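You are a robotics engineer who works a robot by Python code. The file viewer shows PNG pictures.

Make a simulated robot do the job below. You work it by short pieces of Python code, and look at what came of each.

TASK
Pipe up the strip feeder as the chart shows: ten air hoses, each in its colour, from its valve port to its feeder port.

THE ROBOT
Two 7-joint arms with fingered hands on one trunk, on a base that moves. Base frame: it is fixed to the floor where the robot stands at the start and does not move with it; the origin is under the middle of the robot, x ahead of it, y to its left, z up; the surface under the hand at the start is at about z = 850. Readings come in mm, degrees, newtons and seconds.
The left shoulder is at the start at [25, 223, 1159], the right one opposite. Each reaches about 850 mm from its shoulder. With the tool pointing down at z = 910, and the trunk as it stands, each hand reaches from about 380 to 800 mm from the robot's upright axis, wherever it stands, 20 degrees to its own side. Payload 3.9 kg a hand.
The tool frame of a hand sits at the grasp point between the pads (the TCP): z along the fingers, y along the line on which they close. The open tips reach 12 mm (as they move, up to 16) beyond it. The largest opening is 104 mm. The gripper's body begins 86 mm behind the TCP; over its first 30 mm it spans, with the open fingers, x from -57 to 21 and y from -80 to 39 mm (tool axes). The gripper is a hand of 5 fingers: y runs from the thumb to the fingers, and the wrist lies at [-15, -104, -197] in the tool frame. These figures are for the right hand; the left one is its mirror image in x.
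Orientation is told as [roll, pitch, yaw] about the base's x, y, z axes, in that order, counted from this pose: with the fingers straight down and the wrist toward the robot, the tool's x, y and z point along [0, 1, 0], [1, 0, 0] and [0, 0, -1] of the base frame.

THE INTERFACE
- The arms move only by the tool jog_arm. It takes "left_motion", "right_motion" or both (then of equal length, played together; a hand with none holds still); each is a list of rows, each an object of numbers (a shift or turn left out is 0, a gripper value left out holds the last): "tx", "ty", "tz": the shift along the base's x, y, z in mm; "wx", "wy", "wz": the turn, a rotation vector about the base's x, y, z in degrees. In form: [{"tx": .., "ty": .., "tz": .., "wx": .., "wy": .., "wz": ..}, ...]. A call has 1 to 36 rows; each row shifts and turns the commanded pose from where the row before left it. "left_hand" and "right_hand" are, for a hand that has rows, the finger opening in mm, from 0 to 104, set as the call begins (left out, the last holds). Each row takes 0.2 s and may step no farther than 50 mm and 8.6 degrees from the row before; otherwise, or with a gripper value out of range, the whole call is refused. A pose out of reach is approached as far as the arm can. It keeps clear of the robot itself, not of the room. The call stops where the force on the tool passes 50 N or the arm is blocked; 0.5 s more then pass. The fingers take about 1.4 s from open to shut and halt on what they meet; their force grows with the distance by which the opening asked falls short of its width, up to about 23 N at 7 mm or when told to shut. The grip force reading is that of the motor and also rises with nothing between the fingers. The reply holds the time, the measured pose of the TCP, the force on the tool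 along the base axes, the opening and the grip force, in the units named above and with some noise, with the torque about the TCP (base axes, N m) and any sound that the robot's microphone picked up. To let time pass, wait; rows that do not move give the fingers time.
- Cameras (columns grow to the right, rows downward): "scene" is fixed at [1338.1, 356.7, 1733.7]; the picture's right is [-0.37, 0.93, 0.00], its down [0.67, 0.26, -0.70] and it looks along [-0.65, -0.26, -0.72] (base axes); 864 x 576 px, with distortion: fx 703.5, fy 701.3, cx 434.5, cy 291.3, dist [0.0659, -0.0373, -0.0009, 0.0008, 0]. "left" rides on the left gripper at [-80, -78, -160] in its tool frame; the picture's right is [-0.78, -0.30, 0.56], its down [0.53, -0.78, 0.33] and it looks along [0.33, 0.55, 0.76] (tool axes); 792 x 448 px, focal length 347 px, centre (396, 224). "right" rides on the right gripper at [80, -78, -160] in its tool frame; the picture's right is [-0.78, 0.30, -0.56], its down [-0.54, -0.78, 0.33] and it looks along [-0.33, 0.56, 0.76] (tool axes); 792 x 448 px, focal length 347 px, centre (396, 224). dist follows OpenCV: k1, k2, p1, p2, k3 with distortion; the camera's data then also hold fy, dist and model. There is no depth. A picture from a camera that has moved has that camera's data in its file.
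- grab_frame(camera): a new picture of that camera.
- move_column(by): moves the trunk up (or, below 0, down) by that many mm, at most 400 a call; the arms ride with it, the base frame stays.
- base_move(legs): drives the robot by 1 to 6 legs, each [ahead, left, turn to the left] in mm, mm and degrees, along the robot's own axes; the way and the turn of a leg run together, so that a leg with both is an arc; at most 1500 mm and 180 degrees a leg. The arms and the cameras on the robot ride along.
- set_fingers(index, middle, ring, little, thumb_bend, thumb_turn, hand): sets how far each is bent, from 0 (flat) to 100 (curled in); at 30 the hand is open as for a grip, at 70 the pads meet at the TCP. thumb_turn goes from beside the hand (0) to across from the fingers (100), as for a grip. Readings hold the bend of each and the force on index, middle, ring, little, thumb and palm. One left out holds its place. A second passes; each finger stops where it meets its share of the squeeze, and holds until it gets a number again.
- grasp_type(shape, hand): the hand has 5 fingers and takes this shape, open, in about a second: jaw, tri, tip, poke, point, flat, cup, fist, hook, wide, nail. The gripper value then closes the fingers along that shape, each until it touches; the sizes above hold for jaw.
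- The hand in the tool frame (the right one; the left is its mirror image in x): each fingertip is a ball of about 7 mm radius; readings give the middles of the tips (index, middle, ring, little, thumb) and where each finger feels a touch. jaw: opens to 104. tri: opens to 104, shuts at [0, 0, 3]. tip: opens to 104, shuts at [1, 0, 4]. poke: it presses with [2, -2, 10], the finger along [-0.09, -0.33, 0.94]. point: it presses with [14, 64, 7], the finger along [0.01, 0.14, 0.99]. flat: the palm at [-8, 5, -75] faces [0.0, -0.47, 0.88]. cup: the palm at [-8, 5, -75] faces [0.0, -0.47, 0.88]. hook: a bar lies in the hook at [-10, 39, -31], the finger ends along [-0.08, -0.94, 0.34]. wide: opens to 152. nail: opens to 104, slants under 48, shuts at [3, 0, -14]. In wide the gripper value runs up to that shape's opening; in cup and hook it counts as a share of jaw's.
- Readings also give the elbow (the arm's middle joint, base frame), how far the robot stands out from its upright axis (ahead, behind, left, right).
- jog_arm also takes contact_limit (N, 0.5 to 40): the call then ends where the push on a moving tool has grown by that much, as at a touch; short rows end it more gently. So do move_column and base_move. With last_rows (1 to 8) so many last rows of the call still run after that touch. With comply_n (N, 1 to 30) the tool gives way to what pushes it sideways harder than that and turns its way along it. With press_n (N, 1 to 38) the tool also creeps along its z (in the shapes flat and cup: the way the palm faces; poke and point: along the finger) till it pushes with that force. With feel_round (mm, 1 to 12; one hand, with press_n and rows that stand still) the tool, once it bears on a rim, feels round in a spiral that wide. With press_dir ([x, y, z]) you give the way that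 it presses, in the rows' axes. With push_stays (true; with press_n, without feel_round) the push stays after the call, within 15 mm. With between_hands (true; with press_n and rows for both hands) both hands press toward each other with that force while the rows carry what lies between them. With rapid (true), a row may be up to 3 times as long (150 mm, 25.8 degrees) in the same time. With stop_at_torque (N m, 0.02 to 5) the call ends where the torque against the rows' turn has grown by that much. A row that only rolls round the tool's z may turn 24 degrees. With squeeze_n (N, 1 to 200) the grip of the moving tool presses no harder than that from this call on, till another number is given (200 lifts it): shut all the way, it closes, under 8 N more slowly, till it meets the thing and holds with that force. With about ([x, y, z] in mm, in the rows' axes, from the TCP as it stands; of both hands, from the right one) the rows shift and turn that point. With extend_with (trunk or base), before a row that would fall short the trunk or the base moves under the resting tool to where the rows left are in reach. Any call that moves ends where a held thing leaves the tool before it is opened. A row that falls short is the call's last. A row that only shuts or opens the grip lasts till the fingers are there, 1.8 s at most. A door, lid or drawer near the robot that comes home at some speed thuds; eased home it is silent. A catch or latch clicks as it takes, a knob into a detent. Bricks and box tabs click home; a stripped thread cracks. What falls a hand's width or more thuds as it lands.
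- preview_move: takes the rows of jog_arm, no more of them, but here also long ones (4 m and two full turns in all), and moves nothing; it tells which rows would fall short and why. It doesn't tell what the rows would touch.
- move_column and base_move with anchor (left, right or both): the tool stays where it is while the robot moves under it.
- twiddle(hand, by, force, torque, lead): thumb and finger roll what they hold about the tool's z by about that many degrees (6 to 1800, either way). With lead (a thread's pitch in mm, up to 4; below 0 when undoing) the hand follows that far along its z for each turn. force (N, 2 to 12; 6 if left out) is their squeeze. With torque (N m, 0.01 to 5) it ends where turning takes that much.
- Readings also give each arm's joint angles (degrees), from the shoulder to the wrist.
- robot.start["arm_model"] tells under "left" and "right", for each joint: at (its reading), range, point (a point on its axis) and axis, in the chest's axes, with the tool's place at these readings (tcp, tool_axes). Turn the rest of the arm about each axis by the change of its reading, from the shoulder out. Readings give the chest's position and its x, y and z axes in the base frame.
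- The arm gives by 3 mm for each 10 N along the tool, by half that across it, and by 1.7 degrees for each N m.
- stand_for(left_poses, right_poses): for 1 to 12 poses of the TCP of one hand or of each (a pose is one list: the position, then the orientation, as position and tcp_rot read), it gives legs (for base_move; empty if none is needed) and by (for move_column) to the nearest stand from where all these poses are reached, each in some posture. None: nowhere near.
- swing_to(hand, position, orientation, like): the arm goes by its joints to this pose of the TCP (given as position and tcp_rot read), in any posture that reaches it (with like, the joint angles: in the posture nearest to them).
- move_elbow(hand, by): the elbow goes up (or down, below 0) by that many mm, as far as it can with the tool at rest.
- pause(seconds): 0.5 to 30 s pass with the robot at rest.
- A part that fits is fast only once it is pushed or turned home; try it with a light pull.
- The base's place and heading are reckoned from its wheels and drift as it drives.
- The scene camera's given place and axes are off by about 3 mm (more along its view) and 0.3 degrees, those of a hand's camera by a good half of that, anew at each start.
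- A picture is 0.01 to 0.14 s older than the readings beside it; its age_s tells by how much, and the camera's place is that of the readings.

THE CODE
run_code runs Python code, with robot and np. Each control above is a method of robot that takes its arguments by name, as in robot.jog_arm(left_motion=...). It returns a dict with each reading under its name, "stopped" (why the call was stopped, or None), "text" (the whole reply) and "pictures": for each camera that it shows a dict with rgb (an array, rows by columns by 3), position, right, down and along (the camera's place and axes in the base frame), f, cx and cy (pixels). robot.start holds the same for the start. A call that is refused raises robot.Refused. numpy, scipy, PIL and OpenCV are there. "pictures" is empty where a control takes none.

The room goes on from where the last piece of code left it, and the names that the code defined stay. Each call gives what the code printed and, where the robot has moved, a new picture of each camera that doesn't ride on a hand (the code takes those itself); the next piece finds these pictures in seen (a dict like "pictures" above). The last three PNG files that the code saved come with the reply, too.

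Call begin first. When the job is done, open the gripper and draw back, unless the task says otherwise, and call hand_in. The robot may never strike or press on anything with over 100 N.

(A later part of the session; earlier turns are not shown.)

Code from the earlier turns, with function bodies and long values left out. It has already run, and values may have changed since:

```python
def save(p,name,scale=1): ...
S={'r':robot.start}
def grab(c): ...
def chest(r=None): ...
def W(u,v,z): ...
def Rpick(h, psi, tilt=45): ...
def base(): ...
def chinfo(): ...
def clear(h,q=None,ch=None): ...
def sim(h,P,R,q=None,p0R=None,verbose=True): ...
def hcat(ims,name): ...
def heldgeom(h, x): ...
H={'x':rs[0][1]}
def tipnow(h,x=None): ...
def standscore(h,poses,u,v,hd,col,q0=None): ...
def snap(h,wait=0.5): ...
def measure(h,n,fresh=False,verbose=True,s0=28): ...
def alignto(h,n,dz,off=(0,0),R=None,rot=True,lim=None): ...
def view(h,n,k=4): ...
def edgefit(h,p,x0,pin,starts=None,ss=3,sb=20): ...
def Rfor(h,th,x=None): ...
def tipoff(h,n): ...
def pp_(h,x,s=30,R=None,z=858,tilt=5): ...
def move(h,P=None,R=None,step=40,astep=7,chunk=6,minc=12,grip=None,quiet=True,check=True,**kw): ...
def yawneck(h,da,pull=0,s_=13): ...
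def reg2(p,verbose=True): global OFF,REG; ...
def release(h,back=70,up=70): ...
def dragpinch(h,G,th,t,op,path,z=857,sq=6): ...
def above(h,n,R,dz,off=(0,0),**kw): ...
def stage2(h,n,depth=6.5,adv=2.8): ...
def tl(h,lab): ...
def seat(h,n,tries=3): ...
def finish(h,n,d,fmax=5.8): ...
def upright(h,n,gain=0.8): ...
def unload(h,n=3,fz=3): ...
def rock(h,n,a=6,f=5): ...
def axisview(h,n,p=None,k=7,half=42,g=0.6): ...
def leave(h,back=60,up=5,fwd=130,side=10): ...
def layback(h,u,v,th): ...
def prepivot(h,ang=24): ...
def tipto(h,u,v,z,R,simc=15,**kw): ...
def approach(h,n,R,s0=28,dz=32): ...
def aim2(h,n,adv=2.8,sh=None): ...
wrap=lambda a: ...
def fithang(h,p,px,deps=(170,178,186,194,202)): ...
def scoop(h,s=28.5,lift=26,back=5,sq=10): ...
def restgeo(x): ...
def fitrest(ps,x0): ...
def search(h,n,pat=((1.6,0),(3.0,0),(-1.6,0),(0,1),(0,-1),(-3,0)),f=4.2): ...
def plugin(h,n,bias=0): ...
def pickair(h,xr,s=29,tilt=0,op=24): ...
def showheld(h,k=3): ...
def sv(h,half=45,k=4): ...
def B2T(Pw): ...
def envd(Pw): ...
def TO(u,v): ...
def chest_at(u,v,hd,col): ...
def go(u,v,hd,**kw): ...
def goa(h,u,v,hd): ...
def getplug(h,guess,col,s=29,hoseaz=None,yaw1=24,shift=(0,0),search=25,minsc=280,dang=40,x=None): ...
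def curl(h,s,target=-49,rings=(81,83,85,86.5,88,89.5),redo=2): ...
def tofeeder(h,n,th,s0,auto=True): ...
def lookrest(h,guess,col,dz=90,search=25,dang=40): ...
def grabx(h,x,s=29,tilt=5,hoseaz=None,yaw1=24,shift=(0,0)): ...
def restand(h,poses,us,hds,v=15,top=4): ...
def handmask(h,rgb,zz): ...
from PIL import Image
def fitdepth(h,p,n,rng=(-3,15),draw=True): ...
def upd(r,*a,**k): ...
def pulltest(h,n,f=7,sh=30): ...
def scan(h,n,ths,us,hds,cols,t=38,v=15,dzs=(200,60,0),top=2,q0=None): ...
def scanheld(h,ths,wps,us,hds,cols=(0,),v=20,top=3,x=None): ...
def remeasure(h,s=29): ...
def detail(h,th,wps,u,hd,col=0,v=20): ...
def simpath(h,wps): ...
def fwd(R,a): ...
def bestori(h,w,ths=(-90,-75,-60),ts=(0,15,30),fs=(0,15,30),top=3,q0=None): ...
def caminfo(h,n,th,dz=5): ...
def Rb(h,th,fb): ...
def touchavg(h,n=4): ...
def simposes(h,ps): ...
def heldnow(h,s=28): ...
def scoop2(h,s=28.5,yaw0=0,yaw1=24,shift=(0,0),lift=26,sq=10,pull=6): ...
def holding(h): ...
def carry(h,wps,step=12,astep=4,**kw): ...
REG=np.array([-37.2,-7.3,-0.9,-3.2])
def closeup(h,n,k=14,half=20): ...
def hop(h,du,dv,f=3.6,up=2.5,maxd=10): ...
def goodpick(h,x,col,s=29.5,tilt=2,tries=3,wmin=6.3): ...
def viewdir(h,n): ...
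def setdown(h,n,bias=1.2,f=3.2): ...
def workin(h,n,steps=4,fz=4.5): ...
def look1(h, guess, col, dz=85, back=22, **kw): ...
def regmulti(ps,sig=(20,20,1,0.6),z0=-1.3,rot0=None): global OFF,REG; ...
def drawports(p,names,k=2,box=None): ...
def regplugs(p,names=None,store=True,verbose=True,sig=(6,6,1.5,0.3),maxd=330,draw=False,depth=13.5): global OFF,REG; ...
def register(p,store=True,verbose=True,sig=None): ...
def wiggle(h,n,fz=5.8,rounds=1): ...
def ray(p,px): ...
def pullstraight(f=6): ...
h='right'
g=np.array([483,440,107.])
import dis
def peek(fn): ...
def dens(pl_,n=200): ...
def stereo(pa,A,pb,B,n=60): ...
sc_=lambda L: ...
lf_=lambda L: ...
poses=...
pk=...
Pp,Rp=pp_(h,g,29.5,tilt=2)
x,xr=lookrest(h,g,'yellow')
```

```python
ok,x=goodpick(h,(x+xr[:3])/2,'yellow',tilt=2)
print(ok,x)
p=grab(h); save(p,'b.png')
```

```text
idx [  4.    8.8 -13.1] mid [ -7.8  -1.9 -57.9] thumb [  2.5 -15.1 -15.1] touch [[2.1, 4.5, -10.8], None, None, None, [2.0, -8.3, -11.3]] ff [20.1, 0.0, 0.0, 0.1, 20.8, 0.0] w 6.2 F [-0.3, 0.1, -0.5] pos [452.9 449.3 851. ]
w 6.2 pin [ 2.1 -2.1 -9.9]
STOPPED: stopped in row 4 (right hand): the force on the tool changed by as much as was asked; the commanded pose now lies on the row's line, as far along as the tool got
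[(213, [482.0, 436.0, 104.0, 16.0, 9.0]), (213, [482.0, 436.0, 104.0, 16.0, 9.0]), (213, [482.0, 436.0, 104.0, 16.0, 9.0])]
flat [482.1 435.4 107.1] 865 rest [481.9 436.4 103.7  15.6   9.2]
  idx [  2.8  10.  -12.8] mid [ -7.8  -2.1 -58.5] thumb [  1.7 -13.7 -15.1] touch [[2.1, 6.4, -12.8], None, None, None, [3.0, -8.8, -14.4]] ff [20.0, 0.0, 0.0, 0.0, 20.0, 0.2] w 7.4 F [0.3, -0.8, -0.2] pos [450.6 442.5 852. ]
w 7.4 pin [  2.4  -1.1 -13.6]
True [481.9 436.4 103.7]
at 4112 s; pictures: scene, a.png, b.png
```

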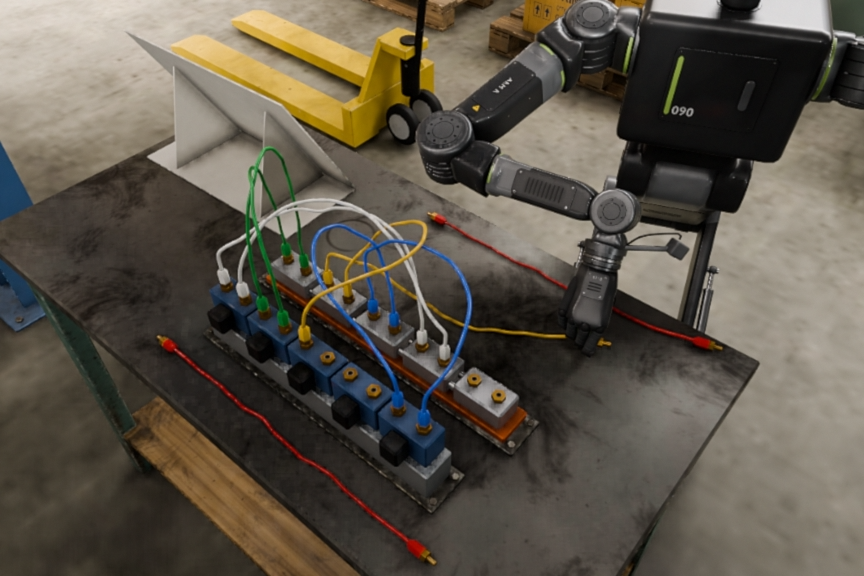

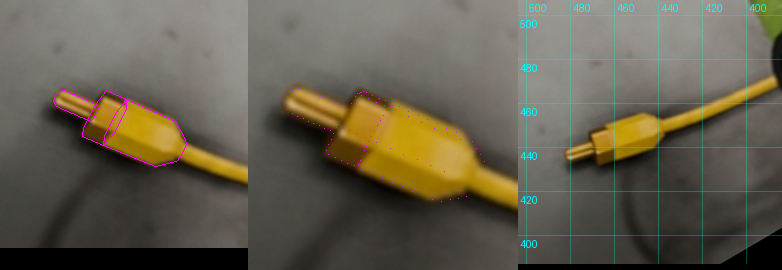

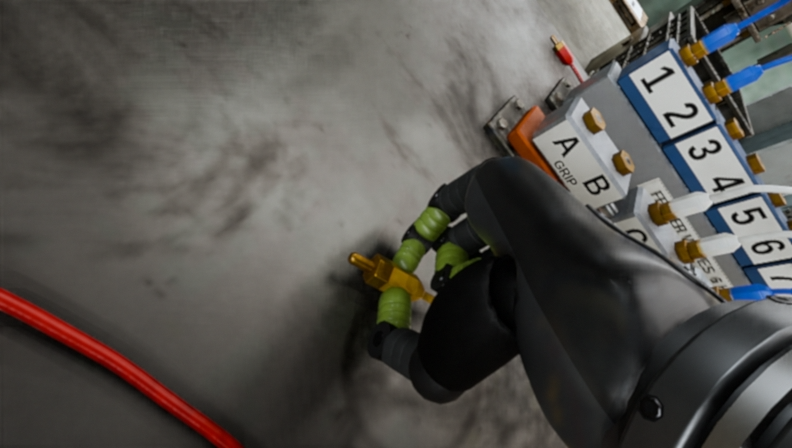

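```python
def dd(fn):
    out=[]
    for i in dis.get_instructions(fn):
        if i.opname in('RESUME','PRECALL','PUSH_NULL','CACHE','POP_TOP','COPY_FREE_VARS','MAKE_CELL','NOP'): continue
        o=i.opname.replace('LOAD_','').replace('FAST_BORROW','').replace('FAST','').replace('GLOBAL','').replace('CONST','').replace('BINARY_OP','').replace('STORE_','=').replace('DEREF','').replace('ATTR','.').replace('METHOD','.').replace('BINARY_SUBSCR','[]').replace('BUILD_','b').replace('SMALL_INT','').replace('POP_JUMP_','J')
        a=i.argrepr.replace(' + NULL','').replace('NULL + ','').replace('NULL|self + ','').replace(' + NULL|self','') if i.argrepr else (str(i.arg) if i.arg is not None else '')
        sl=i.starts_line
        out.append(('\n' if sl else '')+o.strip('_')+a)
    print(fn.__name__,' '.join(out))
dd(scoop2); dd(grabx); dd(curl)
```

```text
scoop2 
np .any|self shift CALL1 TO_BOOL JIF_FALSEto L1 rel h W shift 0 [] shift 1 [] 0 CALL3 6 ('step',) CALL_KW3 
yaw0 TO_BOOL JIF_FALSEto L2 yawneck h yaw0, pull CALL3 
jog h bMAP0 bLIST1 2 * 0 20 ('grip', 'squeeze_n') CALL_KW4 pose h CALL1 UNPACK_SEQUENCE2 =_=P, R R None None bSLICE2 1 bTUPLE2 [] .copy|self CALL0 =y 0 y 2 =SUBSCR y np .linalg .norm|self y CALL1 /= =y np .array|self np .cross|self y ez UNARY_NEGATIVE CALL2 y ez UNARY_NEGATIVE bLIST3 CALL1 .T =Rv 
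move h P 0 0 lift bLIST3 + Rv 10 ('step',) CALL_KW4 
setf h <code object <lambda> at 0x7f358ba76a30, file "code312", line 6> MAKE_FUNCTION 50 50 ('ring', 'little') CALL_KW4 
setf h <code object <lambda> at 0x7f358ba77210, file "code312", line 7> MAKE_FUNCTION 3 63 58 ('n', 'ring', 'little') CALL_KW5 
yawneck h sx h CALL1 yaw1 * 0 CALL3 sv h CALL1 H 'sv' =SUBSCR 
setf h <code object <lambda> at 0x7f358ba75d10, file "code312", line 9> MAKE_FUNCTION 3 77 60 ('n', 'ring', 'little') CALL_KW5 
jog h bMAP0 bLIST1 4 * sq ('squeeze_n',) CALL_KW3 
setf h h bTUPLE1 <code object <lambda> at 0x7f358d53d630, file "code312", line 11> MAKE_FUNCTION SET_FUNCTION_.IBUTEclosure 2 80 ('n', 'ring') CALL_KW4 heldnow h s CALL2 =x 
x 4 [] -80 COMPARE_OPbool(<) JIF_FALSEto L3 print 'ring missed' CALL1 RETURNFalse 
setf h h bTUPLE1 <code object <lambda> at 0x7f358c1d7d30, file "code312", line 13> MAKE_FUNCTION SET_FUNCTION_.IBUTEclosure 3 79 ('n', 'little') CALL_KW4 heldnow h s CALL2 =x 
x 4 [] -50 COMPARE_OPbool(>) JIF_FALSEto L4 RETURNTrue 
curl h s 0 ('redo',) CALL_KW3 RETURN_VALUE
grabx 
pick h, x s, tilt 10 ('s', 'tilt', 'lift') CALL_KW5 TO_BOOL JIF_TRUEto L1 save snap h CALL1 'b.png' CALL2 RETURNFalse 
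scoop2 h, s hoseaz JIF_NOT_NONEto L2 0 JUMP_FORWARDto L3 wrap hoseaz, x 2 [] 180 + - CALL1 yaw1, shift ('yaw0', 'yaw1', 'shift') CALL_KW5 =ok 
hcat sv h 3 ('k',) CALL_KW2 showheld h CALL1 bLIST2 'a.png' CALL2 ok COPY1 TO_BOOL JIF_FALSEto L4 S 'r' [] h '_finger forces' + [] 4 [] 3 COMPARE_OP> COPY1 TO_BOOL JIF_FALSEto L4 H 'x' [] 4 [] -58 COMPARE_OP> RETURN_VALUE
curl 
0 =i 
i len rings CALL1 COMPARE_OPbool(<) EXTENDED_ARG2 JIF_FALSEto L11 
rings, i [] =rg i 1 += =i 
setf h h rg bTUPLE2 <code object <lambda> at 0x7f358ba54b30, file "code217", line 5> MAKE_FUNCTION SET_FUNCTION_.IBUTEclosure 2 rg rg ('n', 'ring', 'little') CALL_KW5 S 'r' [] h '_finger forces' + [] =ff 
ff 4 [] 1.5 COMPARE_OPbool(<) JIF_TRUEto L3 S 'r' [] .get|self h '_touch' + CALL1 TO_BOOL JIF_FALSEto L3 S 'r' [] h '_touch' + [] 0 [] JIF_NOT_NONEto L4 print 'lost' CALL1 RETURNFalse 
touchmid h 2 CALL2 0 [] =pin snap h 0 CALL2 =p 
edgefit h p 0 0 0 s bLIST4 pin 25 ((-75, 2, 0), (-58, 4, 20), (-42, 4, 40), (-45, 15, 20), (-68, 14, 50)) GET_ITER AND_CLEARt AND_CLEARb AND_CLEARro SWAP4 bLIST0 SWAP2 GET_ITER FOR_ITERto L6 UNPACK_SEQUENCE3 =_=t, b =ro bLIST0 pin LIST_EXTEND1 s LIST_APPEND1 t LIST_APPEND1 b LIST_APPEND1 ro LIST_APPEND1 LIST_APPEND2 JUMP_BACKWARDto L5 END_FOR SWAP4 =ro =b =t ('sb', 'starts') CALL_KW6 =rs, rs 0 [] 1 [] =x, x H 'x' =SUBSCR pin H 'pin' =SUBSCR p H 'p' =SUBSCR 
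print ' ring' rg S 'r' [] h '_bend' + [] 2 4 BINARY_SLICE 'ff' ff 0 [] ff 4 [] 'x' np .round|self x 0 CALL2 .tolist|self CALL0 round rs 0 [] 0 [] UNARY_NEGATIVE CALL1 CALL9 
x 4 [] target COMPARE_OPbool(>) JIF_FALSEto L7 
RETURNTrue 
redo TO_BOOL JIF_FALSEto L9 S 'r' [] h '_bend' + [] 2 [] rg 3.5 - COMPARE_OPbool(<) JIF_TRUEto L8 abs ff 0 [] ff 4 [] - CALL1 3.5 COMPARE_OPbool(>) JIF_TRUEto L8 x 5 [] 13.5 COMPARE_OPbool(>) JIF_FALSEto L9 
redo 1 -= =redo 0 =i setf h <code object <lambda> at 0x7f358ba76250, file "code217", line 12> MAKE_FUNCTION 4 69 79 ('n', 'ring', 'little') CALL_KW5 print ' redo' S 'r' [] h '_fingertips' + [] 2 [] CALL2 upd robot .set_fingers|self h 77 79 ('hand', 'ring', 'little') CALL_KW3 CALL1 EXTENDED_ARG1 JUMP_BACKWARDto L1 
abs ff 0 [] ff 4 [] - CALL1 3.5 COMPARE_OPbool(>) JIF_FALSEto L10 print 'tension' CALL1 
RETURNTrue 
i len rings CALL1 COMPARE_OPbool(<) JIF_FALSEto L11 EXTENDED_ARG2 JUMP_BACKWARDto L2 
RETURNTrue 
SWAP2 
SWAP4 =ro =b =t RERAISE0
at 4112 s; pictures: none, as the robot has not moved
```

```python
ok=scoop2(h,29.5,yaw0=8)
print(ok,H['x'],S['r']['right_finger forces'],S['r']['right_bend'])
hcat([H['sv'],sv(h,k=4),showheld(h)],'a.png')
```

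```text
held [5.0, -2.0, -11.0, 31.0, -58.0, 7.0, 2.0] 181 [74.0, 100.0, 79.0, 60.0, 50.0, 100.0] [5.9, 0.0, 0.0, 0.0, 6.6, 0.1] [[-23.6, -9.6, -16.5], [-43.8, 22.1, -11.6]]
held [4.0, -2.0, -10.0, 31.0, -58.0, 9.0, 3.0] 185 [74.0, 100.0, 80.0, 79.0, 50.0, 100.0] [8.2, 0.0, 0.0, 0.0, 8.6, 0.0] [[-24.9, -11.2, -19.7], [-36.4, -6.6, -25.4]]
 ring 81.5 [81.0, 81.0] ff 8.2 8.6 x [4.0, -2.0, -10.0, 31.0, -58.0, 7.0, 2.0] 184
 ring 83 [82.0, 83.0] ff 8.2 8.7 x [3.0, -2.0, -11.0, 32.0, -55.0, 7.0, 33.0] 193
 ring 84.5 [84.0, 84.0] ff 8.1 8.6 x [3.0, -2.0, -10.0, 32.0, -53.0, 7.0, 30.0] 191
 ring 86 [85.0, 86.0] ff 8.1 8.4 x [3.0, -2.0, -10.0, 32.0, -48.0, 7.0, 32.0] 210
True [  3.3  -2.  -10.4  32.1 -47.9   6.7  31.9] [8.2, 0.0, 0.1, 0.1, 8.4, 0.1] [74.0, 100.0, 85.0, 86.0, 50.0, 100.0]
at 4153 s; pictures: scene, a.png
```

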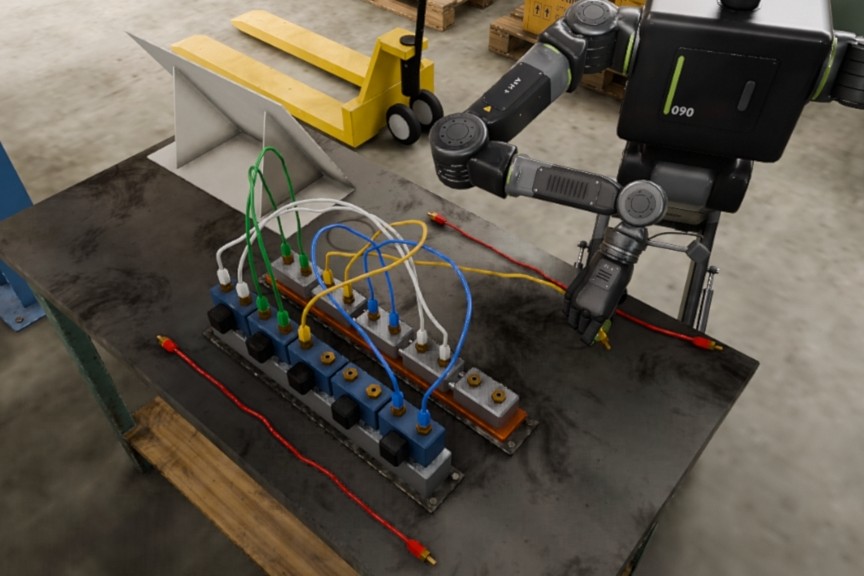

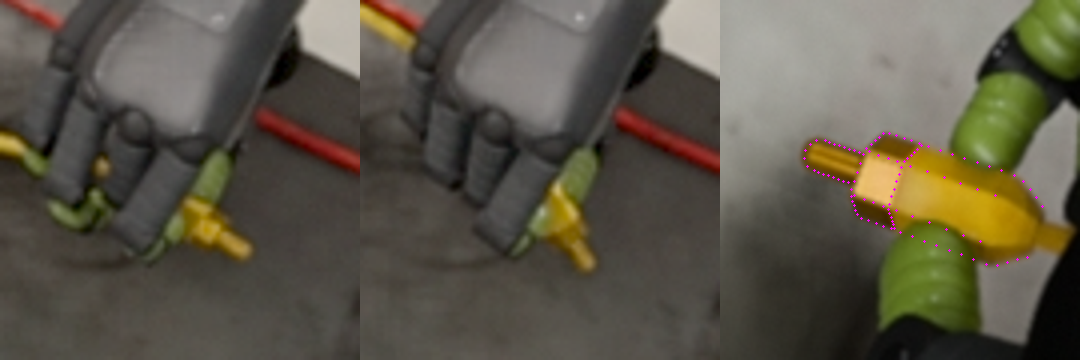

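```python
def TT(u,v,z,R): 
    a,b=TO(u,v); return (a,b,z,R)
print(B2T(tipnow(h)) if not isinstance(tipnow(h),tuple) else B2T(tipnow(h)[0]))
wps=[TT(460,455,915,Rpick(h,-62,8)),TT(390,480,980,Rpick(h,-72,18))]
simpath(h,wps)
ok=carry(h,wps); print(ok)
p=snap(h); save(p,'b.png')
print(REG); print(regplugs(p,sig=(15,15,1.2,0.6),maxd=380,store=False))
```

```text
[512.7 431.7 868.3]
[430. 464. 915.] sim err 0 marg 25 (110, 'palm', 'table') [  94.   46.  -96.  118. -130.   75. -113.]
[359. 484. 980.] sim err 0 marg 24 (180, 'palm', 'table') [ 107.   50.  -99.  120. -122.   89. -114.]
[430. 464. 915.] ff 8.3 8.3 gap 24.5 (147, 'palm', 'table')
[359. 484. 980.] ff 8.3 8.2 gap 24.5 (169, 'elbow', 'chart')
True
[-46.4  -8.2  -1.8  -4.1]
regplugs [-48.4 -10.7  -0.7  -4.5] {'C': 116, 'D': 102} {'A': [-0.1, 0.2], 'B': [0.1, -0.2]}
[-48.4 -10.7  -0.7  -4.5]
at 4162 s; pictures: scene, b.png
```

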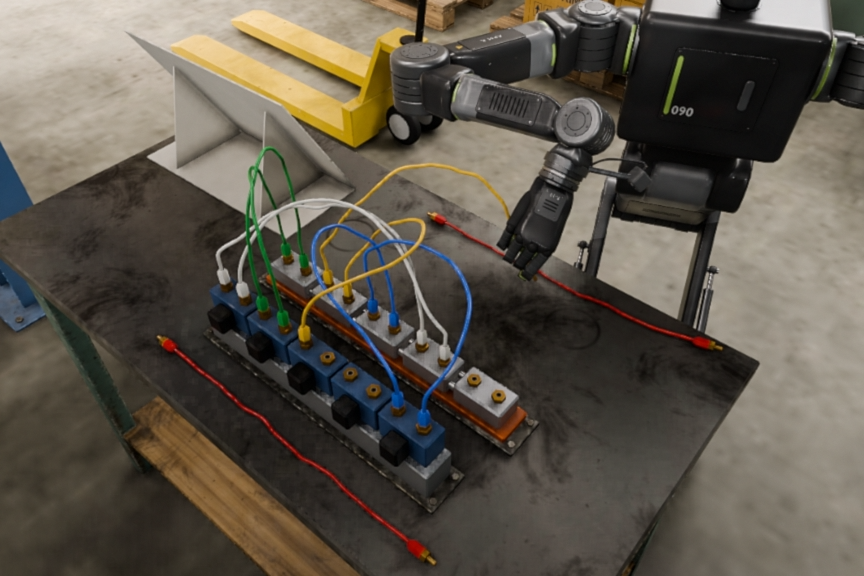

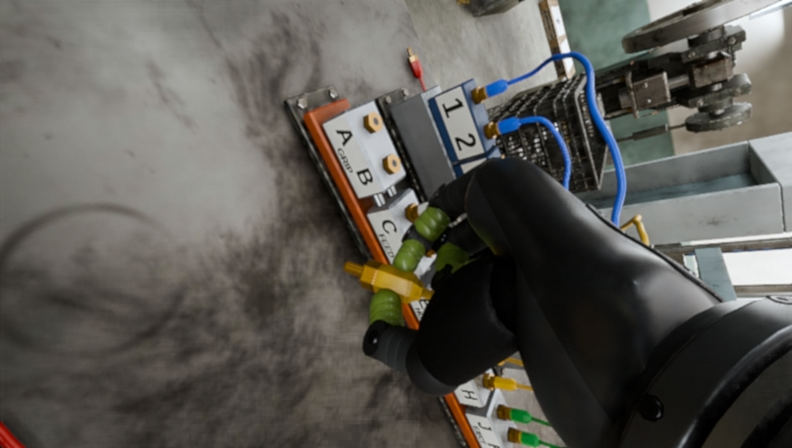

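```python
goa(h,470,15,32)
print(holding(h), clear(h), clear('left'), S['r']['right_joint angles'])
Rv=Rfor(h,-102)
wps=[TT(370,520,1070,fwd(Rpick(h,-80,22),6)),TT(330,590,1135,fwd(Rpick(h,-88,25),8)),TT(285,720,1140,fwd(Rpick(h,-98,28),6)),TT(262,835,1120,Rv),TT(258,835,1010,Rv),TT(252,781,1000,Rv),TT(252,781,975,Rfor(h,-86)),TT(252,781,975,Rfor(h,-125))]
simpath(h,wps)
```

```text
base u,v [475.9  23. ] head 9.9
True (156, 'elbow', 'chart') (360, 'palm', 'press') [91.1, 78.9, -78.5, 143.8, -123.0, 99.8, -116.3]
[ 336.  522. 1070.] sim err 0 marg 3 (163, 'elbow', 'chart') [ 109.   74.  -81.  136. -119.  112. -120.]
[ 291.  589. 1135.] sim err 0 marg 2 (176, 'elbow', 'chart') [ 122.   73.  -90.  120. -122.  113. -131.]
[ 237.  716. 1140.] sim err 0 marg 8 (190, 'elbow', 'chart') [ 124.   64. -101.   88. -128.  100. -141.]
[ 206.  829. 1120.] sim err 40 marg 0 (208, 'cam', 'valves') [ 107.   23. -114.    2. -120.   79. -172.]
[ 202.  828. 1010.] sim err 9 marg 0 (96, 'cam', 'valves') [ 102.   33. -115.   23. -121.   78. -165.]
[ 200.  774. 1000.] sim err 0 marg 17 (88, 'cam', 'valves') [ 110.   48. -118.   58. -125.   89. -149.]
[200. 774. 975.] sim err 0 marg 19 (76, 'palm', 'valves') [ 110.   57. -118.   73. -131.   79. -153.]
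[200. 774. 975.] sim err 0 marg 10 (61, 'cam', 'valves') [  96.   27. -115.   12. -119.   92. -153.]
at 4168 s; pictures: scene
```

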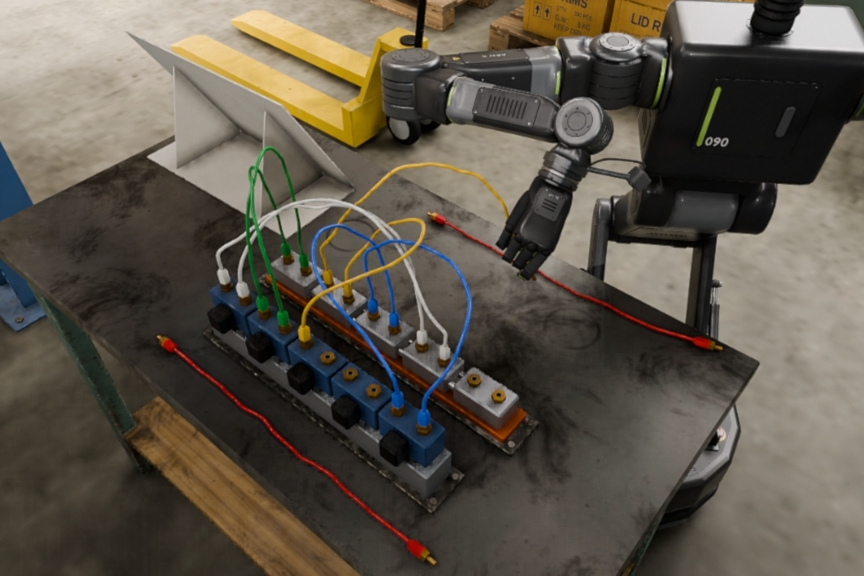

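```python
print(chinfo())
def WP(w): 
    return (W(w[0],w[1],w[2])-w[3]@heldgeom(h,H['x'])[0], w[3])
wps=[TT(285,720,1140,fwd(Rpick(h,-98,28),6)),TT(262,825,1115,fwd(Rv,6)),TT(258,825,1010,Rv),TT(252,781,1000,Rv),TT(252,781,975,Rfor(h,-86)),TT(252,781,975,Rfor(h,-120))]
pz=[WP(w) for w in wps]
out=[]
q0=np.array([124,64,-101,88,-128,100,-141.])
for u_ in (350,400,450,500):
    for hd in (32,38,44,50):
        s,qs=standscore(h,pz,u_,20,hd,0,q0)
        out.append((round(float(s),1),u_,hd,np.round(qs[1]).tolist(),np.round(qs[-1]).tolist()))
out.sort(key=lambda o:-o[0])
for o in out[:8]: print(o)
```

```text
chest local [ -16.5   -2.3 1157.9] bow 3.0 [-272.0, 119.0] [457.0, 383.0, 618.0, 606.0]
(array([ -16.5,   -2.3, 1157.9]), np.float64(2.9806169003545238))
(12.1, 500, 32, [118.0, 43.0, -119.0, 44.0, -125.0, 86.0, -160.0], [102.0, 42.0, -117.0, 41.0, -121.0, 94.0, -144.0])
(10.5, 400, 38, [118.0, 41.0, -120.0, 45.0, -124.0, 92.0, -155.0], [103.0, 40.0, -118.0, 41.0, -118.0, 100.0, -139.0])
(10.3, 500, 38, [123.0, 55.0, -120.0, 54.0, -129.0, 90.0, -158.0], [106.0, 54.0, -118.0, 51.0, -124.0, 97.0, -141.0])
(9.9, 450, 38, [121.0, 48.0, -121.0, 51.0, -126.0, 91.0, -156.0], [105.0, 48.0, -118.0, 47.0, -121.0, 99.0, -139.0])
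(9.6, 450, 32, [116.0, 36.0, -119.0, 39.0, -123.0, 87.0, -159.0], [101.0, 35.0, -117.0, 35.0, -119.0, 96.0, -144.0])
(7.7, 500, 50, [128.0, 77.0, -109.0, 67.0, -146.0, 100.0, -164.0], [104.0, 78.0, -104.0, 65.0, -137.0, 105.0, -142.0])
(6.0, 350, 44, [120.0, 44.0, -121.0, 48.0, -125.0, 96.0, -152.0], [104.0, 44.0, -119.0, 44.0, -117.0, 103.0, -135.0])
(5.6, 500, 44, [128.0, 66.0, -119.0, 61.0, -136.0, 94.0, -160.0], [108.0, 66.0, -116.0, 59.0, -129.0, 100.0, -140.0])
at 4168 s; pictures: none, as the robot has not moved
```

```python
wps=[TT(365,535,1070,fwd(Rpick(h,-78,22),8)),TT(325,600,1138,fwd(Rpick(h,-85,25),12)),TT(285,720,1140,fwd(Rpick(h,-96,28),8))]
ok=carry(h,wps); print(ok,S['r']['right_joint angles'],S['r']['right_force'] if 'right_force' in S['r'] else '')
p=snap(h); save(p,'b.png')
print(heldnow(h,31))
```

```text
[ 330.  537. 1070.] ff 8.2 8.0 gap 24.5 (165, 'elbow', 'chart')
[ 285.  599. 1138.] ff 8.0 8.1 gap 24.5 (168, 'elbow', 'chart')
[ 237.  716. 1140.] ff 8.1 8.0 gap 24.5 (191, 'elbow', 'chart')
True [103.8, 66.1, -73.1, 91.1, -139.2, 105.4, -147.4] [-0.1, 0.1, -1.2]
held [4.0, -2.0, -10.0, 32.0, -45.0, 6.0, 29.0] 202 [74.0, 100.0, 85.0, 86.0, 50.0, 100.0] [8.1, 0.1, 0.1, 0.2, 8.0, 0.0] [[-23.5, -16.6, -32.6], [-33.5, -13.9, -40.7]]
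[  3.6  -1.8 -10.1  31.8 -45.3   5.9  29. ]
at 4183 s; pictures: scene, b.png
```

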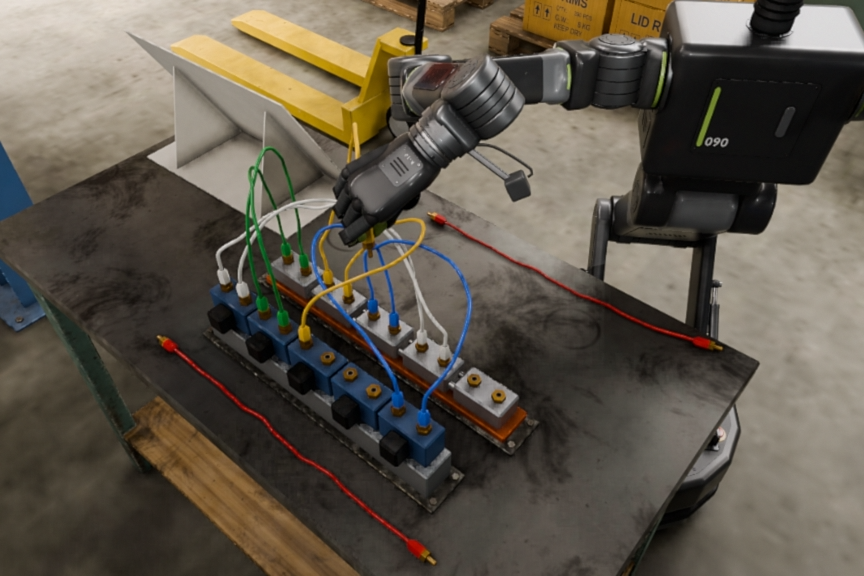

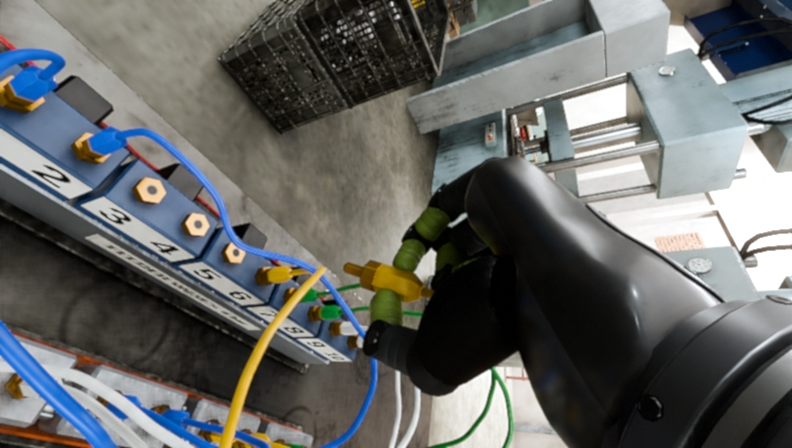

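```python
print(register(p,sig=(10,10,1.2,0.6)), REG)
Rv=Rfor(h,-104)
wps=[TT(265,820,1112,fwd(Rv,8)),TT(258,822,1050,fwd(Rv,3))]
simpath(h,wps)
ok=carry(h,wps,contact_limit=8); print(ok,S['r']['right_joint angles'],S['r']['right_force'])
p=snap(h); save(p,'b.png')
```

```text
reg [-51.8 -14.2  -0.2  -4.4] ['3', '4'] med res 0.25
[-51.8 -14.2  -0.2  -4.4] [-51.8 -14.2  -0.2  -4.4]
[ 204.  808. 1112.] sim err 0 marg 15 (198, 'cam', 'valves') [ 113.   44. -105.   46. -135.   91. -156.]
[ 197.  810. 1050.] sim err 0 marg 17 (139, 'cam', 'valves') [ 110.   42. -114.   43. -126.   86. -155.]
[ 204.  808. 1112.] ff 8.0 7.9 gap 24.5 (200, 'cam', 'valves')
[ 197.  810. 1050.] ff 8.1 7.9 gap 24.5 (139, 'cam', 'valves')
True [105.2, 43.9, -99.5, 42.9, -136.4, 89.8, -158.5] [-0.7, 0.1, -0.4]
at 4195 s; pictures: scene, b.png
```

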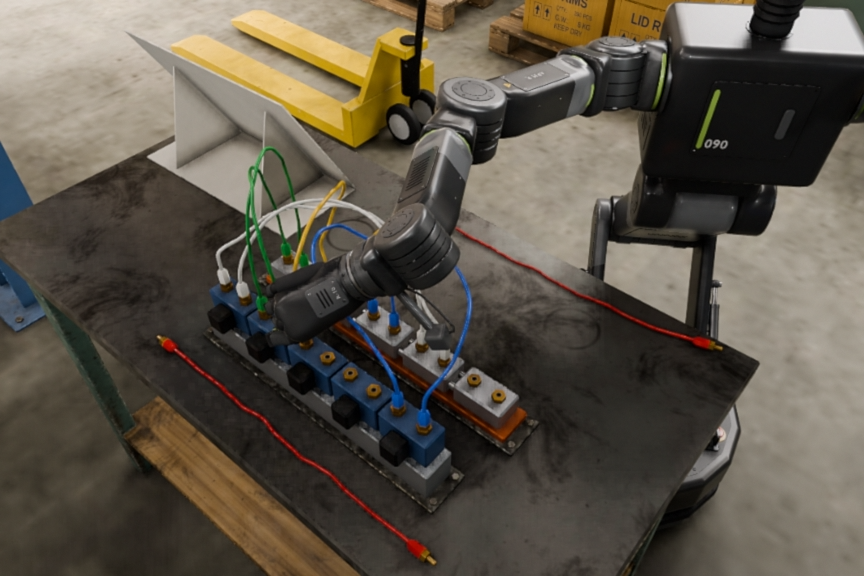

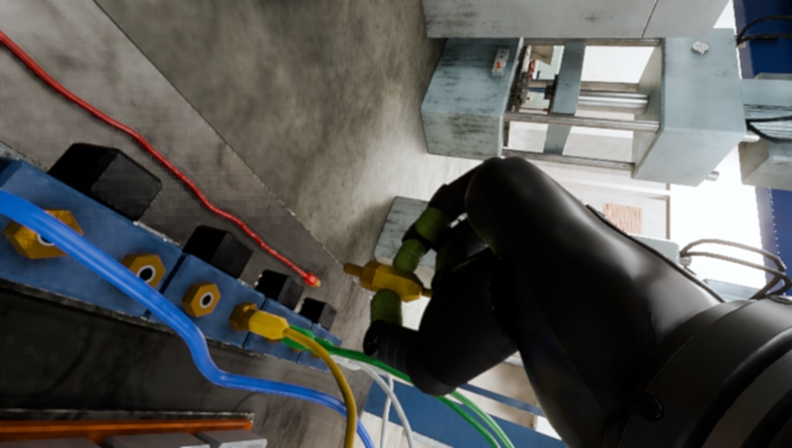

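```python
Rv=Rfor(h,-115)
wps=[TT(256,815,1008,Rv),TT(253,795,1002,Rv)]
simpath(h,wps)
ok=carry(h,wps,step=8,contact_limit=8); print(ok,S['r']['right_joint angles'],S['r']['right_force'])
p=snap(h); save(p,'b.png')
```

```text
[ 195.  802. 1008.] sim err 0 marg 15 (99, 'cam', 'valves') [ 101.   33. -110.   21. -124.   88. -157.]
[ 194.  782. 1002.] sim err 0 marg 20 (93, 'cam', 'valves') [ 106.   41. -115.   40. -122.   92. -148.]
[ 195.  802. 1008.] ff 8.1 7.9 gap 24.5 (99, 'cam', 'valves')
[ 194.  782. 1002.] ff 8.1 7.8 gap 24.5 (92, 'cam', 'valves')
True [100.4, 42.8, -99.8, 40.8, -134.5, 95.9, -150.7] [0.4, 0.2, -0.7]
at 4202 s; pictures: scene, b.png
```

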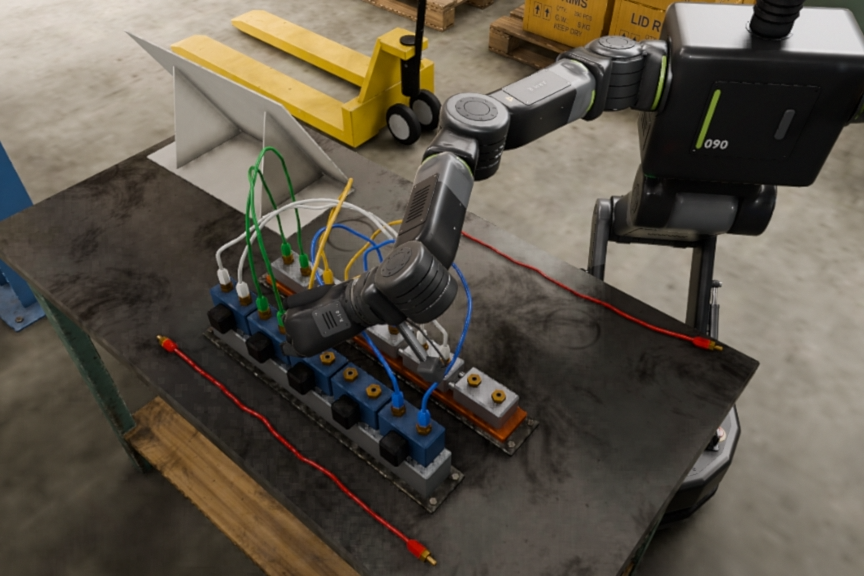

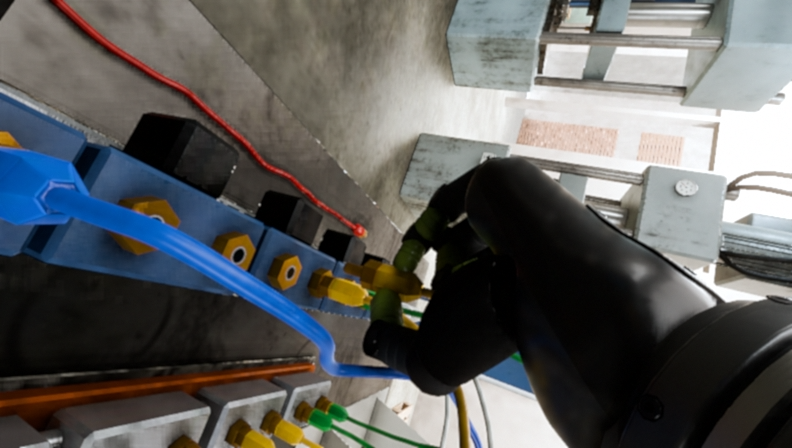

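```python
print(register(p,sig=(5,5,1,0.4)))
Rv=Rfor(h,-117)
above(h,'5',Rv,18,(0,2),step=6,check=False,contact_limit=8)
p=snap(h); print(reg2(p))
e=measure(h,'5',True,s0=31); print(e, H['x'], S['r']['right_force'],S['r']['right_finger forces'])
hcat([view(h,'5',k=6)],'a.png'); save(H['p'],'b.png')
```

```text
register: only ['5']
None
reg2 failed
None
regplugs [-51.9 -13.3  -2.9  -4.7] {'2': 177, '6': 150, '7': 81, '8': 72, 'G': 216, 'H': 210} {'5': [-0.6, 0.5]}
pin [  3.2  -2.1 -10.7] held [  3.5  -2.  -10.8  33.2 -29.7  12.6   5.8] score 171 tip-port [-10.8  -1.1  20.6] lean [-16.4  -0.8]
(array([-10.8,  -1.1,  20.6]), array([-16.4,  -0.8]), np.float64(170.53880771396095)) [  3.5  -2.  -10.8  33.2 -29.7  12.6   5.8] [0.7, -0.1, -0.5] [8.1, 0.0, 0.0, 0.1, 7.9, 0.1]
Traceback (most recent call last):
  File "code394", line 6, in <module>
    hcat([view(h,'5',k=6)],'a.png'); save(H['p'],'b.png')
    ~~~~^^^^^^^^^^^^^^^^^^^^^^^^^^^
  File "code16", line 12, in hcat
    im=Image.new('RGB',(sum(i.width for i in ims),max(i.height for i in ims))); x=0
                        ~~~^^^^^^^^^^^^^^^^^^^^^^
  File "code16", line 12, in <genexpr>
    im=Image.new('RGB',(sum(i.width for i in ims),max(i.height for i in ims))); x=0
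                            ^^^^^^^
AttributeError: 'list' object has no attribute 'width'
at 4211 s; pictures: scene
```

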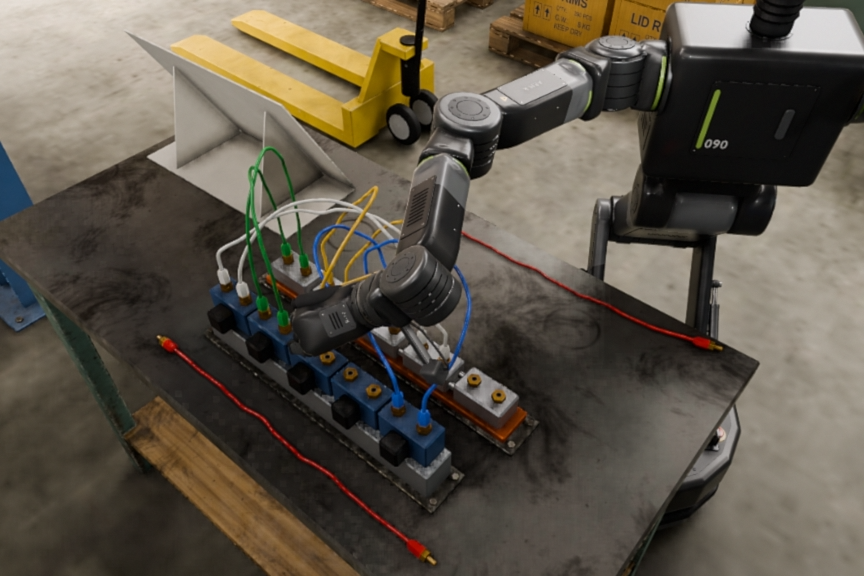

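```python
hcat(view(h,'5',k=6),'a.png'); save(H['p'],'b.png')
for fn in (measure,view,setdown,viewdir,alignto,hop,wiggle,closeup,tipoff): dd(fn)
```

```text
measure 
fresh TO_BOOL JIF_TRUEto L1 'pin' H CONTAINS_OP1 JIF_FALSEto L2 
touchmid h 3 CALL2 0 [] H 'pin' =SUBSCR 
snap h CALL1 =p register p, verbose ('verbose',) CALL_KW2 
fresh TO_BOOL JIF_FALSEto L3 edgefit h, p 0 0 0 s0 bLIST4 H 'pin' [] CALL4 =rs JUMP_FORWARDto L4 
edgefit h, p H 'x' [] H 'pin' [] H 'x' [] bLIST1 ('starts',) CALL_KW5 =rs 
rs 0 [] 1 [] H 'x' =SUBSCR p H 'p' =SUBSCR p 'tool' [] UNPACK_SEQUENCE2 =_=P, R heldgeom h H 'x' [] CALL2 UNPACK_SEQUENCE3 =_=tip, a =_ uv P, R tip @ + portW n CALL1 - CALL1 =e np .degrees|self uv R, a @ CALL1 None 2 BINARY_SLICE CALL1 =au 
verbose TO_BOOL JIF_FALSEto L5 print 'pin' H 'pin' [] 'held' H 'x' [] 'score %.0f' rs 0 [] 0 [] UNARY_NEGATIVE % 'tip-port' e 'lean' au CALL9 
e, au rs 0 [] 0 [] UNARY_NEGATIVE bTUPLE3 RETURN_VALUE
view 
H 'p' [] =p zoom p, h 'left' COMPARE_OPbool(==) JIF_FALSEto L1 (415, 275) JUMP_FORWARDto L2 (376, 275) 55 k CALL4 UNPACK_SEQUENCE2 =_=im, zz drawedges im, zz p, h H 'x' [] CALL5 ImageDraw .Draw|self im CALL1 =d 
proj p portW n CALL1 CALL2 0 [] np .array|self zz None 2 BINARY_SLICE CALL1 - 0.5 + k * =u, d .ellipse|self u 0 [] 2 - u 1 [] 2 - u 0 [] 2 + u 1 [] 2 + bLIST4 (0, 255, 255) ('outline',) CALL_KW2 
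scene CALL0 =q zoom q portW n CALL1 bLIST0 (0, 0, 15) LIST_EXTEND1 + 27 2 k * CALL4 UNPACK_SEQUENCE2 =_=i2, z2 Image .fromarray|self 255 np .array|self i2 CALL1 255.0 / 0.7 ** * .astype|self np .uint8 CALL1 CALL1 =i2 drawedges i2, z2 q, h H 'x' [] p 'tool' [] CALL6 
proj q portW n CALL1 CALL2 0 [] np .array|self z2 None 2 BINARY_SLICE CALL1 - 0.5 + 2 * k * =u ImageDraw .Draw|self i2 CALL1 .ellipse|self u 0 [] 2 - u 1 [] 2 - u 0 [] 2 + u 1 [] 2 + bLIST4 (0, 255, 255) ('outline',) CALL_KW2 im, i2 bLIST2 RETURN_VALUE
setdown 
viewdir h, n CALL2 =wh uv wh, bias * CALL1 None 2 BINARY_SLICE =off 
alignto h, n 7 off 3 ('off', 'lim') CALL_KW5 measure h, n CALL2 alignto h, n 4 off 3 ('off', 'lim') CALL_KW5 measure h, n CALL2 UNPACK_SEQUENCE3 =_=e, au =sc view h, n CALL2 0 [] =im 
mF h 3 CALL2 H 'F0' =SUBSCR e None 2 BINARY_SLICE off - UNARY_NEGATIVE =d_ 
np .linalg .norm|self d_ CALL1 0.5 COMPARE_OPbool(>) JIF_FALSEto L1 jog h mkrows W d_ 0 [] d_ 1 [] 0 CALL3 (0, 0, 0) 1 ('n',) CALL_KW3 bMAP0 bLIST1 2 * + CALL2 
pressto h, f e 2 [] 8 + ('maxd',) CALL_KW3 UNPACK_SEQUENCE2 =_=dn, F USED .add|self n CALL1 print 'went down %.1f from %.1f' dn, e 2 [] bTUPLE2 % uv F CALL1 CALL2 
snap h CALL1 =p register p CALL1 fitdepth h, p n CALL3 UNPACK_SEQUENCE2 =_=d, i2 hcat im, i2 closeup h, n 10 ('k',) CALL_KW3 0 [] bLIST3 'a.png' CALL2 fi h CALL1 d RETURN_VALUE
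viewdir 
portW n CALL1 H 'p' [] 'position' [] - =w 0 w 2 =SUBSCR w np .linalg .norm|self w CALL1 / RETURN_VALUE
alignto 
H 'p' [] =p, p 'tool' [] UNPACK_SEQUENCE2 =_=P, Rc heldgeom h H 'x' [] CALL2 UNPACK_SEQUENCE3 =_=tip, a =_, R JIF_NOT_NONEto L1 Rc JUMP_FORWARDto L2 R =R 
rot TO_BOOL JIF_FALSEto L3 Rot .align_vectors|self bLIST0 (0, 0, -1) LIST_EXTEND1 bLIST1 R, a @ bLIST1 CALL2 0 [] .as_matrix|self CALL0 R @ =R 
portW n CALL1 W off 0 [] off 1 [] dz CALL3 + =X sim h, X R, tip @ - R False ('verbose',) CALL_KW4 UNPACK_SEQUENCE3 =_=q_, e =w 
e 4 COMPARE_OPbool(>) JIF_TRUEto L4 w 0 [] 5 COMPARE_OPbool(<) JIF_FALSEto L5 RuntimeError 'align: err %.0f %s q %s' e w np .round|self q_ CALL1 bTUPLE3 % CALL1 RAISE_VARARGS1 
relto h, p tip, X R bTUPLE5 8 3 ('step', 'astep') b_KEY_MAP2 lim TO_BOOL JIF_FALSEto L6 'contact_limit' lim bMAP1 JUMP_FORWARDto L7 bMAP0 DICT_MERGE1 CALL_FUNCTION_EX1 =r RETURNNone
hop 
jog h mkrows 0 0 up bTUPLE3 (0, 0, 0) 1 ('n',) CALL_KW3 bMAP0 bLIST1 + mkrows W du, dv 0 CALL3 (0, 0, 0) 1 ('n',) CALL_KW3 + bMAP0 bLIST1 2 * + CALL2 
pressto h, f maxd ('maxd',) CALL_KW3 UNPACK_SEQUENCE2 =_=dn, F print 'down' dn, up - uv F CALL1 CALL3 dn, up - RETURN_VALUE
wiggle 
viewdir h, n CALL2 =wh np .cross|self ez wh CALL2 =l mF h 3 CALL2 H 'F0' [] - =F np .r_ np .clip|self F None 2 BINARY_SLICE 0.7 * -1 1 CALL3 0 bTUPLE2 [] =base_ 
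range rounds CALL1 GET_ITER FOR_ITERto L5 =k 
base_, k 0 COMPARE_OP== * wh 1.1 * wh UNARY_NEGATIVE 2.2 * wh 1.1 * l 0.7 * + l UNARY_NEGATIVE 1.4 * l 0.7 * bTUPLE6 GET_ITER FOR_ITERto L4 =d_ 
jog h mkrows d_ 0 0 np .clip|self F 2 [] fz - 0.55 * -1.3 0.3 CALL3 bLIST3 + (0, 0, 0) 1 ('n',) CALL_KW3 bMAP0 bLIST1 3 * + CALL2 =r np .array|self r, h '_mean force' + [] CALL1 H 'F0' [] - =F print '  ' np .round|self F, wh @ F, l @ F 2 [] bLIST3 1 CALL2 r, h '_finger forces' + [] 0 [] r, h '_finger forces' + [] 4 [] CALL4 
r 'stopped' [] TO_BOOL JIF_TRUEto L3 F 2 [] 8 COMPARE_OPbool(>) JIF_TRUEto L3 JUMP_BACKWARDto L2 JUMP_BACKWARDto L1 
END_FOR JUMP_BACKWARDto L1 
END_FOR 
snap h CALL1 =p register p CALL1 (1, 9) DR 0 =SUBSCR fitdepth h, p n CALL3 UNPACK_SEQUENCE2 =_=d, i2 None DR 0 =SUBSCR hcat i2 closeup h, n 10 ('k',) CALL_KW3 0 [] bLIST2 'b.png' CALL2 d RETURN_VALUE
closeup 
snap h CALL1 =p scene CALL0 =q bLIST0 =out 
p, half k bTUPLE3 q, half 2 // 2 k * bTUPLE3 bTUPLE2 GET_ITER EXTENDED_ARG1 FOR_ITERto L6 UNPACK_SEQUENCE3 =_=pic, hf =kk 
zoom pic portW n CALL1 bLIST0 (0, 0, 3) LIST_EXTEND1 + hf, kk CALL4 UNPACK_SEQUENCE2 =_=im, zz Image .fromarray|self 255 np .array|self im CALL1 255.0 / 0.7 ** * .astype|self np .uint8 CALL1 CALL1 =im ImageDraw .Draw|self im CALL1 =d 
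portW n CALL1 (255, 0, 0) bTUPLE2 bLIST1 np .arange|self 0 6.28 0.5236 CALL3 GET_ITER AND_CLEARa SWAP2 bLIST0 SWAP2 GET_ITER FOR_ITERto L3 =a portW n CALL1 W 3.2 np .cos|self a CALL1 * 3.2 np .sin|self a CALL1 * 0 CALL3 + (0, 255, 255) bTUPLE2 LIST_APPEND2 JUMP_BACKWARDto L2 END_FOR SWAP2 =a + portW n CALL1 W 6 0 0 CALL3 + (255, 0, 255) bTUPLE2 portW n CALL1 W 0 6 0 CALL3 + (0, 0, 255) bTUPLE2 bLIST2 + GET_ITER FOR_ITERto L5 UNPACK_SEQUENCE2 =_=X, c 
proj pic, X CALL2 0 [] np .array|self zz None 2 BINARY_SLICE CALL1 - 0.5 + zz 2 [] * =u d .ellipse|self u 0 [] 2 - u 1 [] 2 - u 0 [] 2 + u 1 [] 2 + bLIST4 c ('fill',) CALL_KW2 JUMP_BACKWARDto L4 
END_FOR 
out .append|self im CALL1 EXTENDED_ARG1 JUMP_BACKWARDto L1 
END_FOR 
out RETURN_VALUE 
SWAP2 
SWAP2 =a RERAISE0
tipoff 
H 'p' [] =p, p 'tool' [] UNPACK_SEQUENCE2 =_=P, R heldgeom h H 'x' [] CALL2 UNPACK_SEQUENCE3 =_=tip, a =_, P R, tip a 2 * - @ + =X, X p 'position' [] - =w, w np .linalg .norm|self w CALL1 /= =w, X w portW n CALL1 2 [] 1.7 + X 2 [] - w 2 [] / * + =Y 
w .copy|self CALL0 =wh 0 wh 2 =SUBSCR wh np .linalg .norm|self wh CALL1 /= =wh, Y portW n CALL1 - bLIST0 (1, 1, 0) LIST_EXTEND1 * wh bTUPLE2 RETURN_VALUE
at 4213 s; pictures: a.png, b.png
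```

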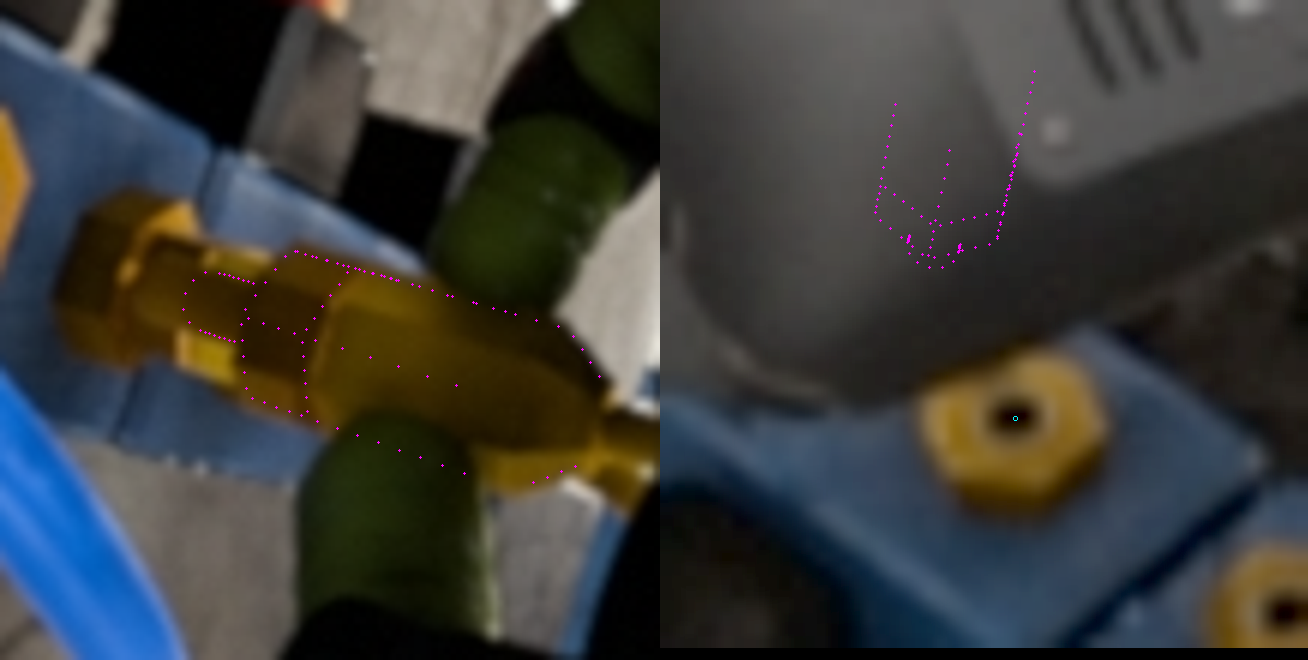

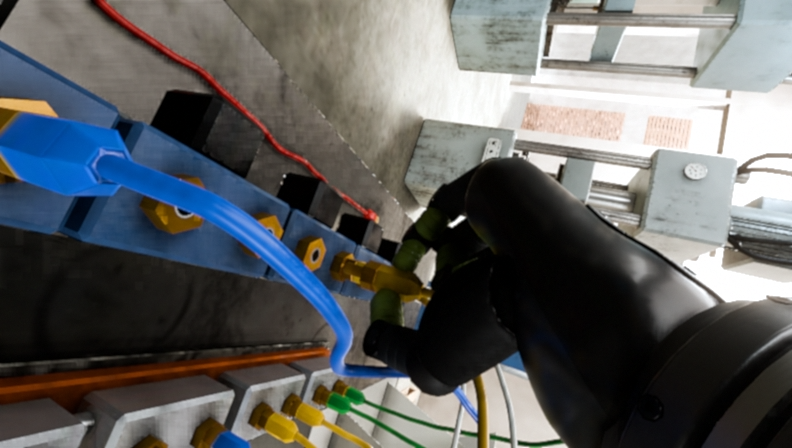

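```python
x_good=np.array([3.6,-1.8,-10.1,31.8,-45.3,5.9,29.])
p=H['p']
H['x']=x_good.copy()
im1=view(h,'5',k=6)[0]
rs=edgefit(h,p,H['x'],H['pin'],starts=[H['x']]); print(rs[0])
H['x']=rs[0][1]
im2=view(h,'5',k=6)[0]
g_=lambda im:Image.fromarray((255*(np.array(im)/255.)**0.6).astype(np.uint8))
hcat([g_(im1),g_(im2)],'a.png'); H['x']=x_good.copy()
```

```text
(np.float64(-161.07215629997498), array([  3.2,  -2.2, -10.7,  32.4, -49.3,   8.7,   0.9]))
at 4217 s; pictures: a.png
```

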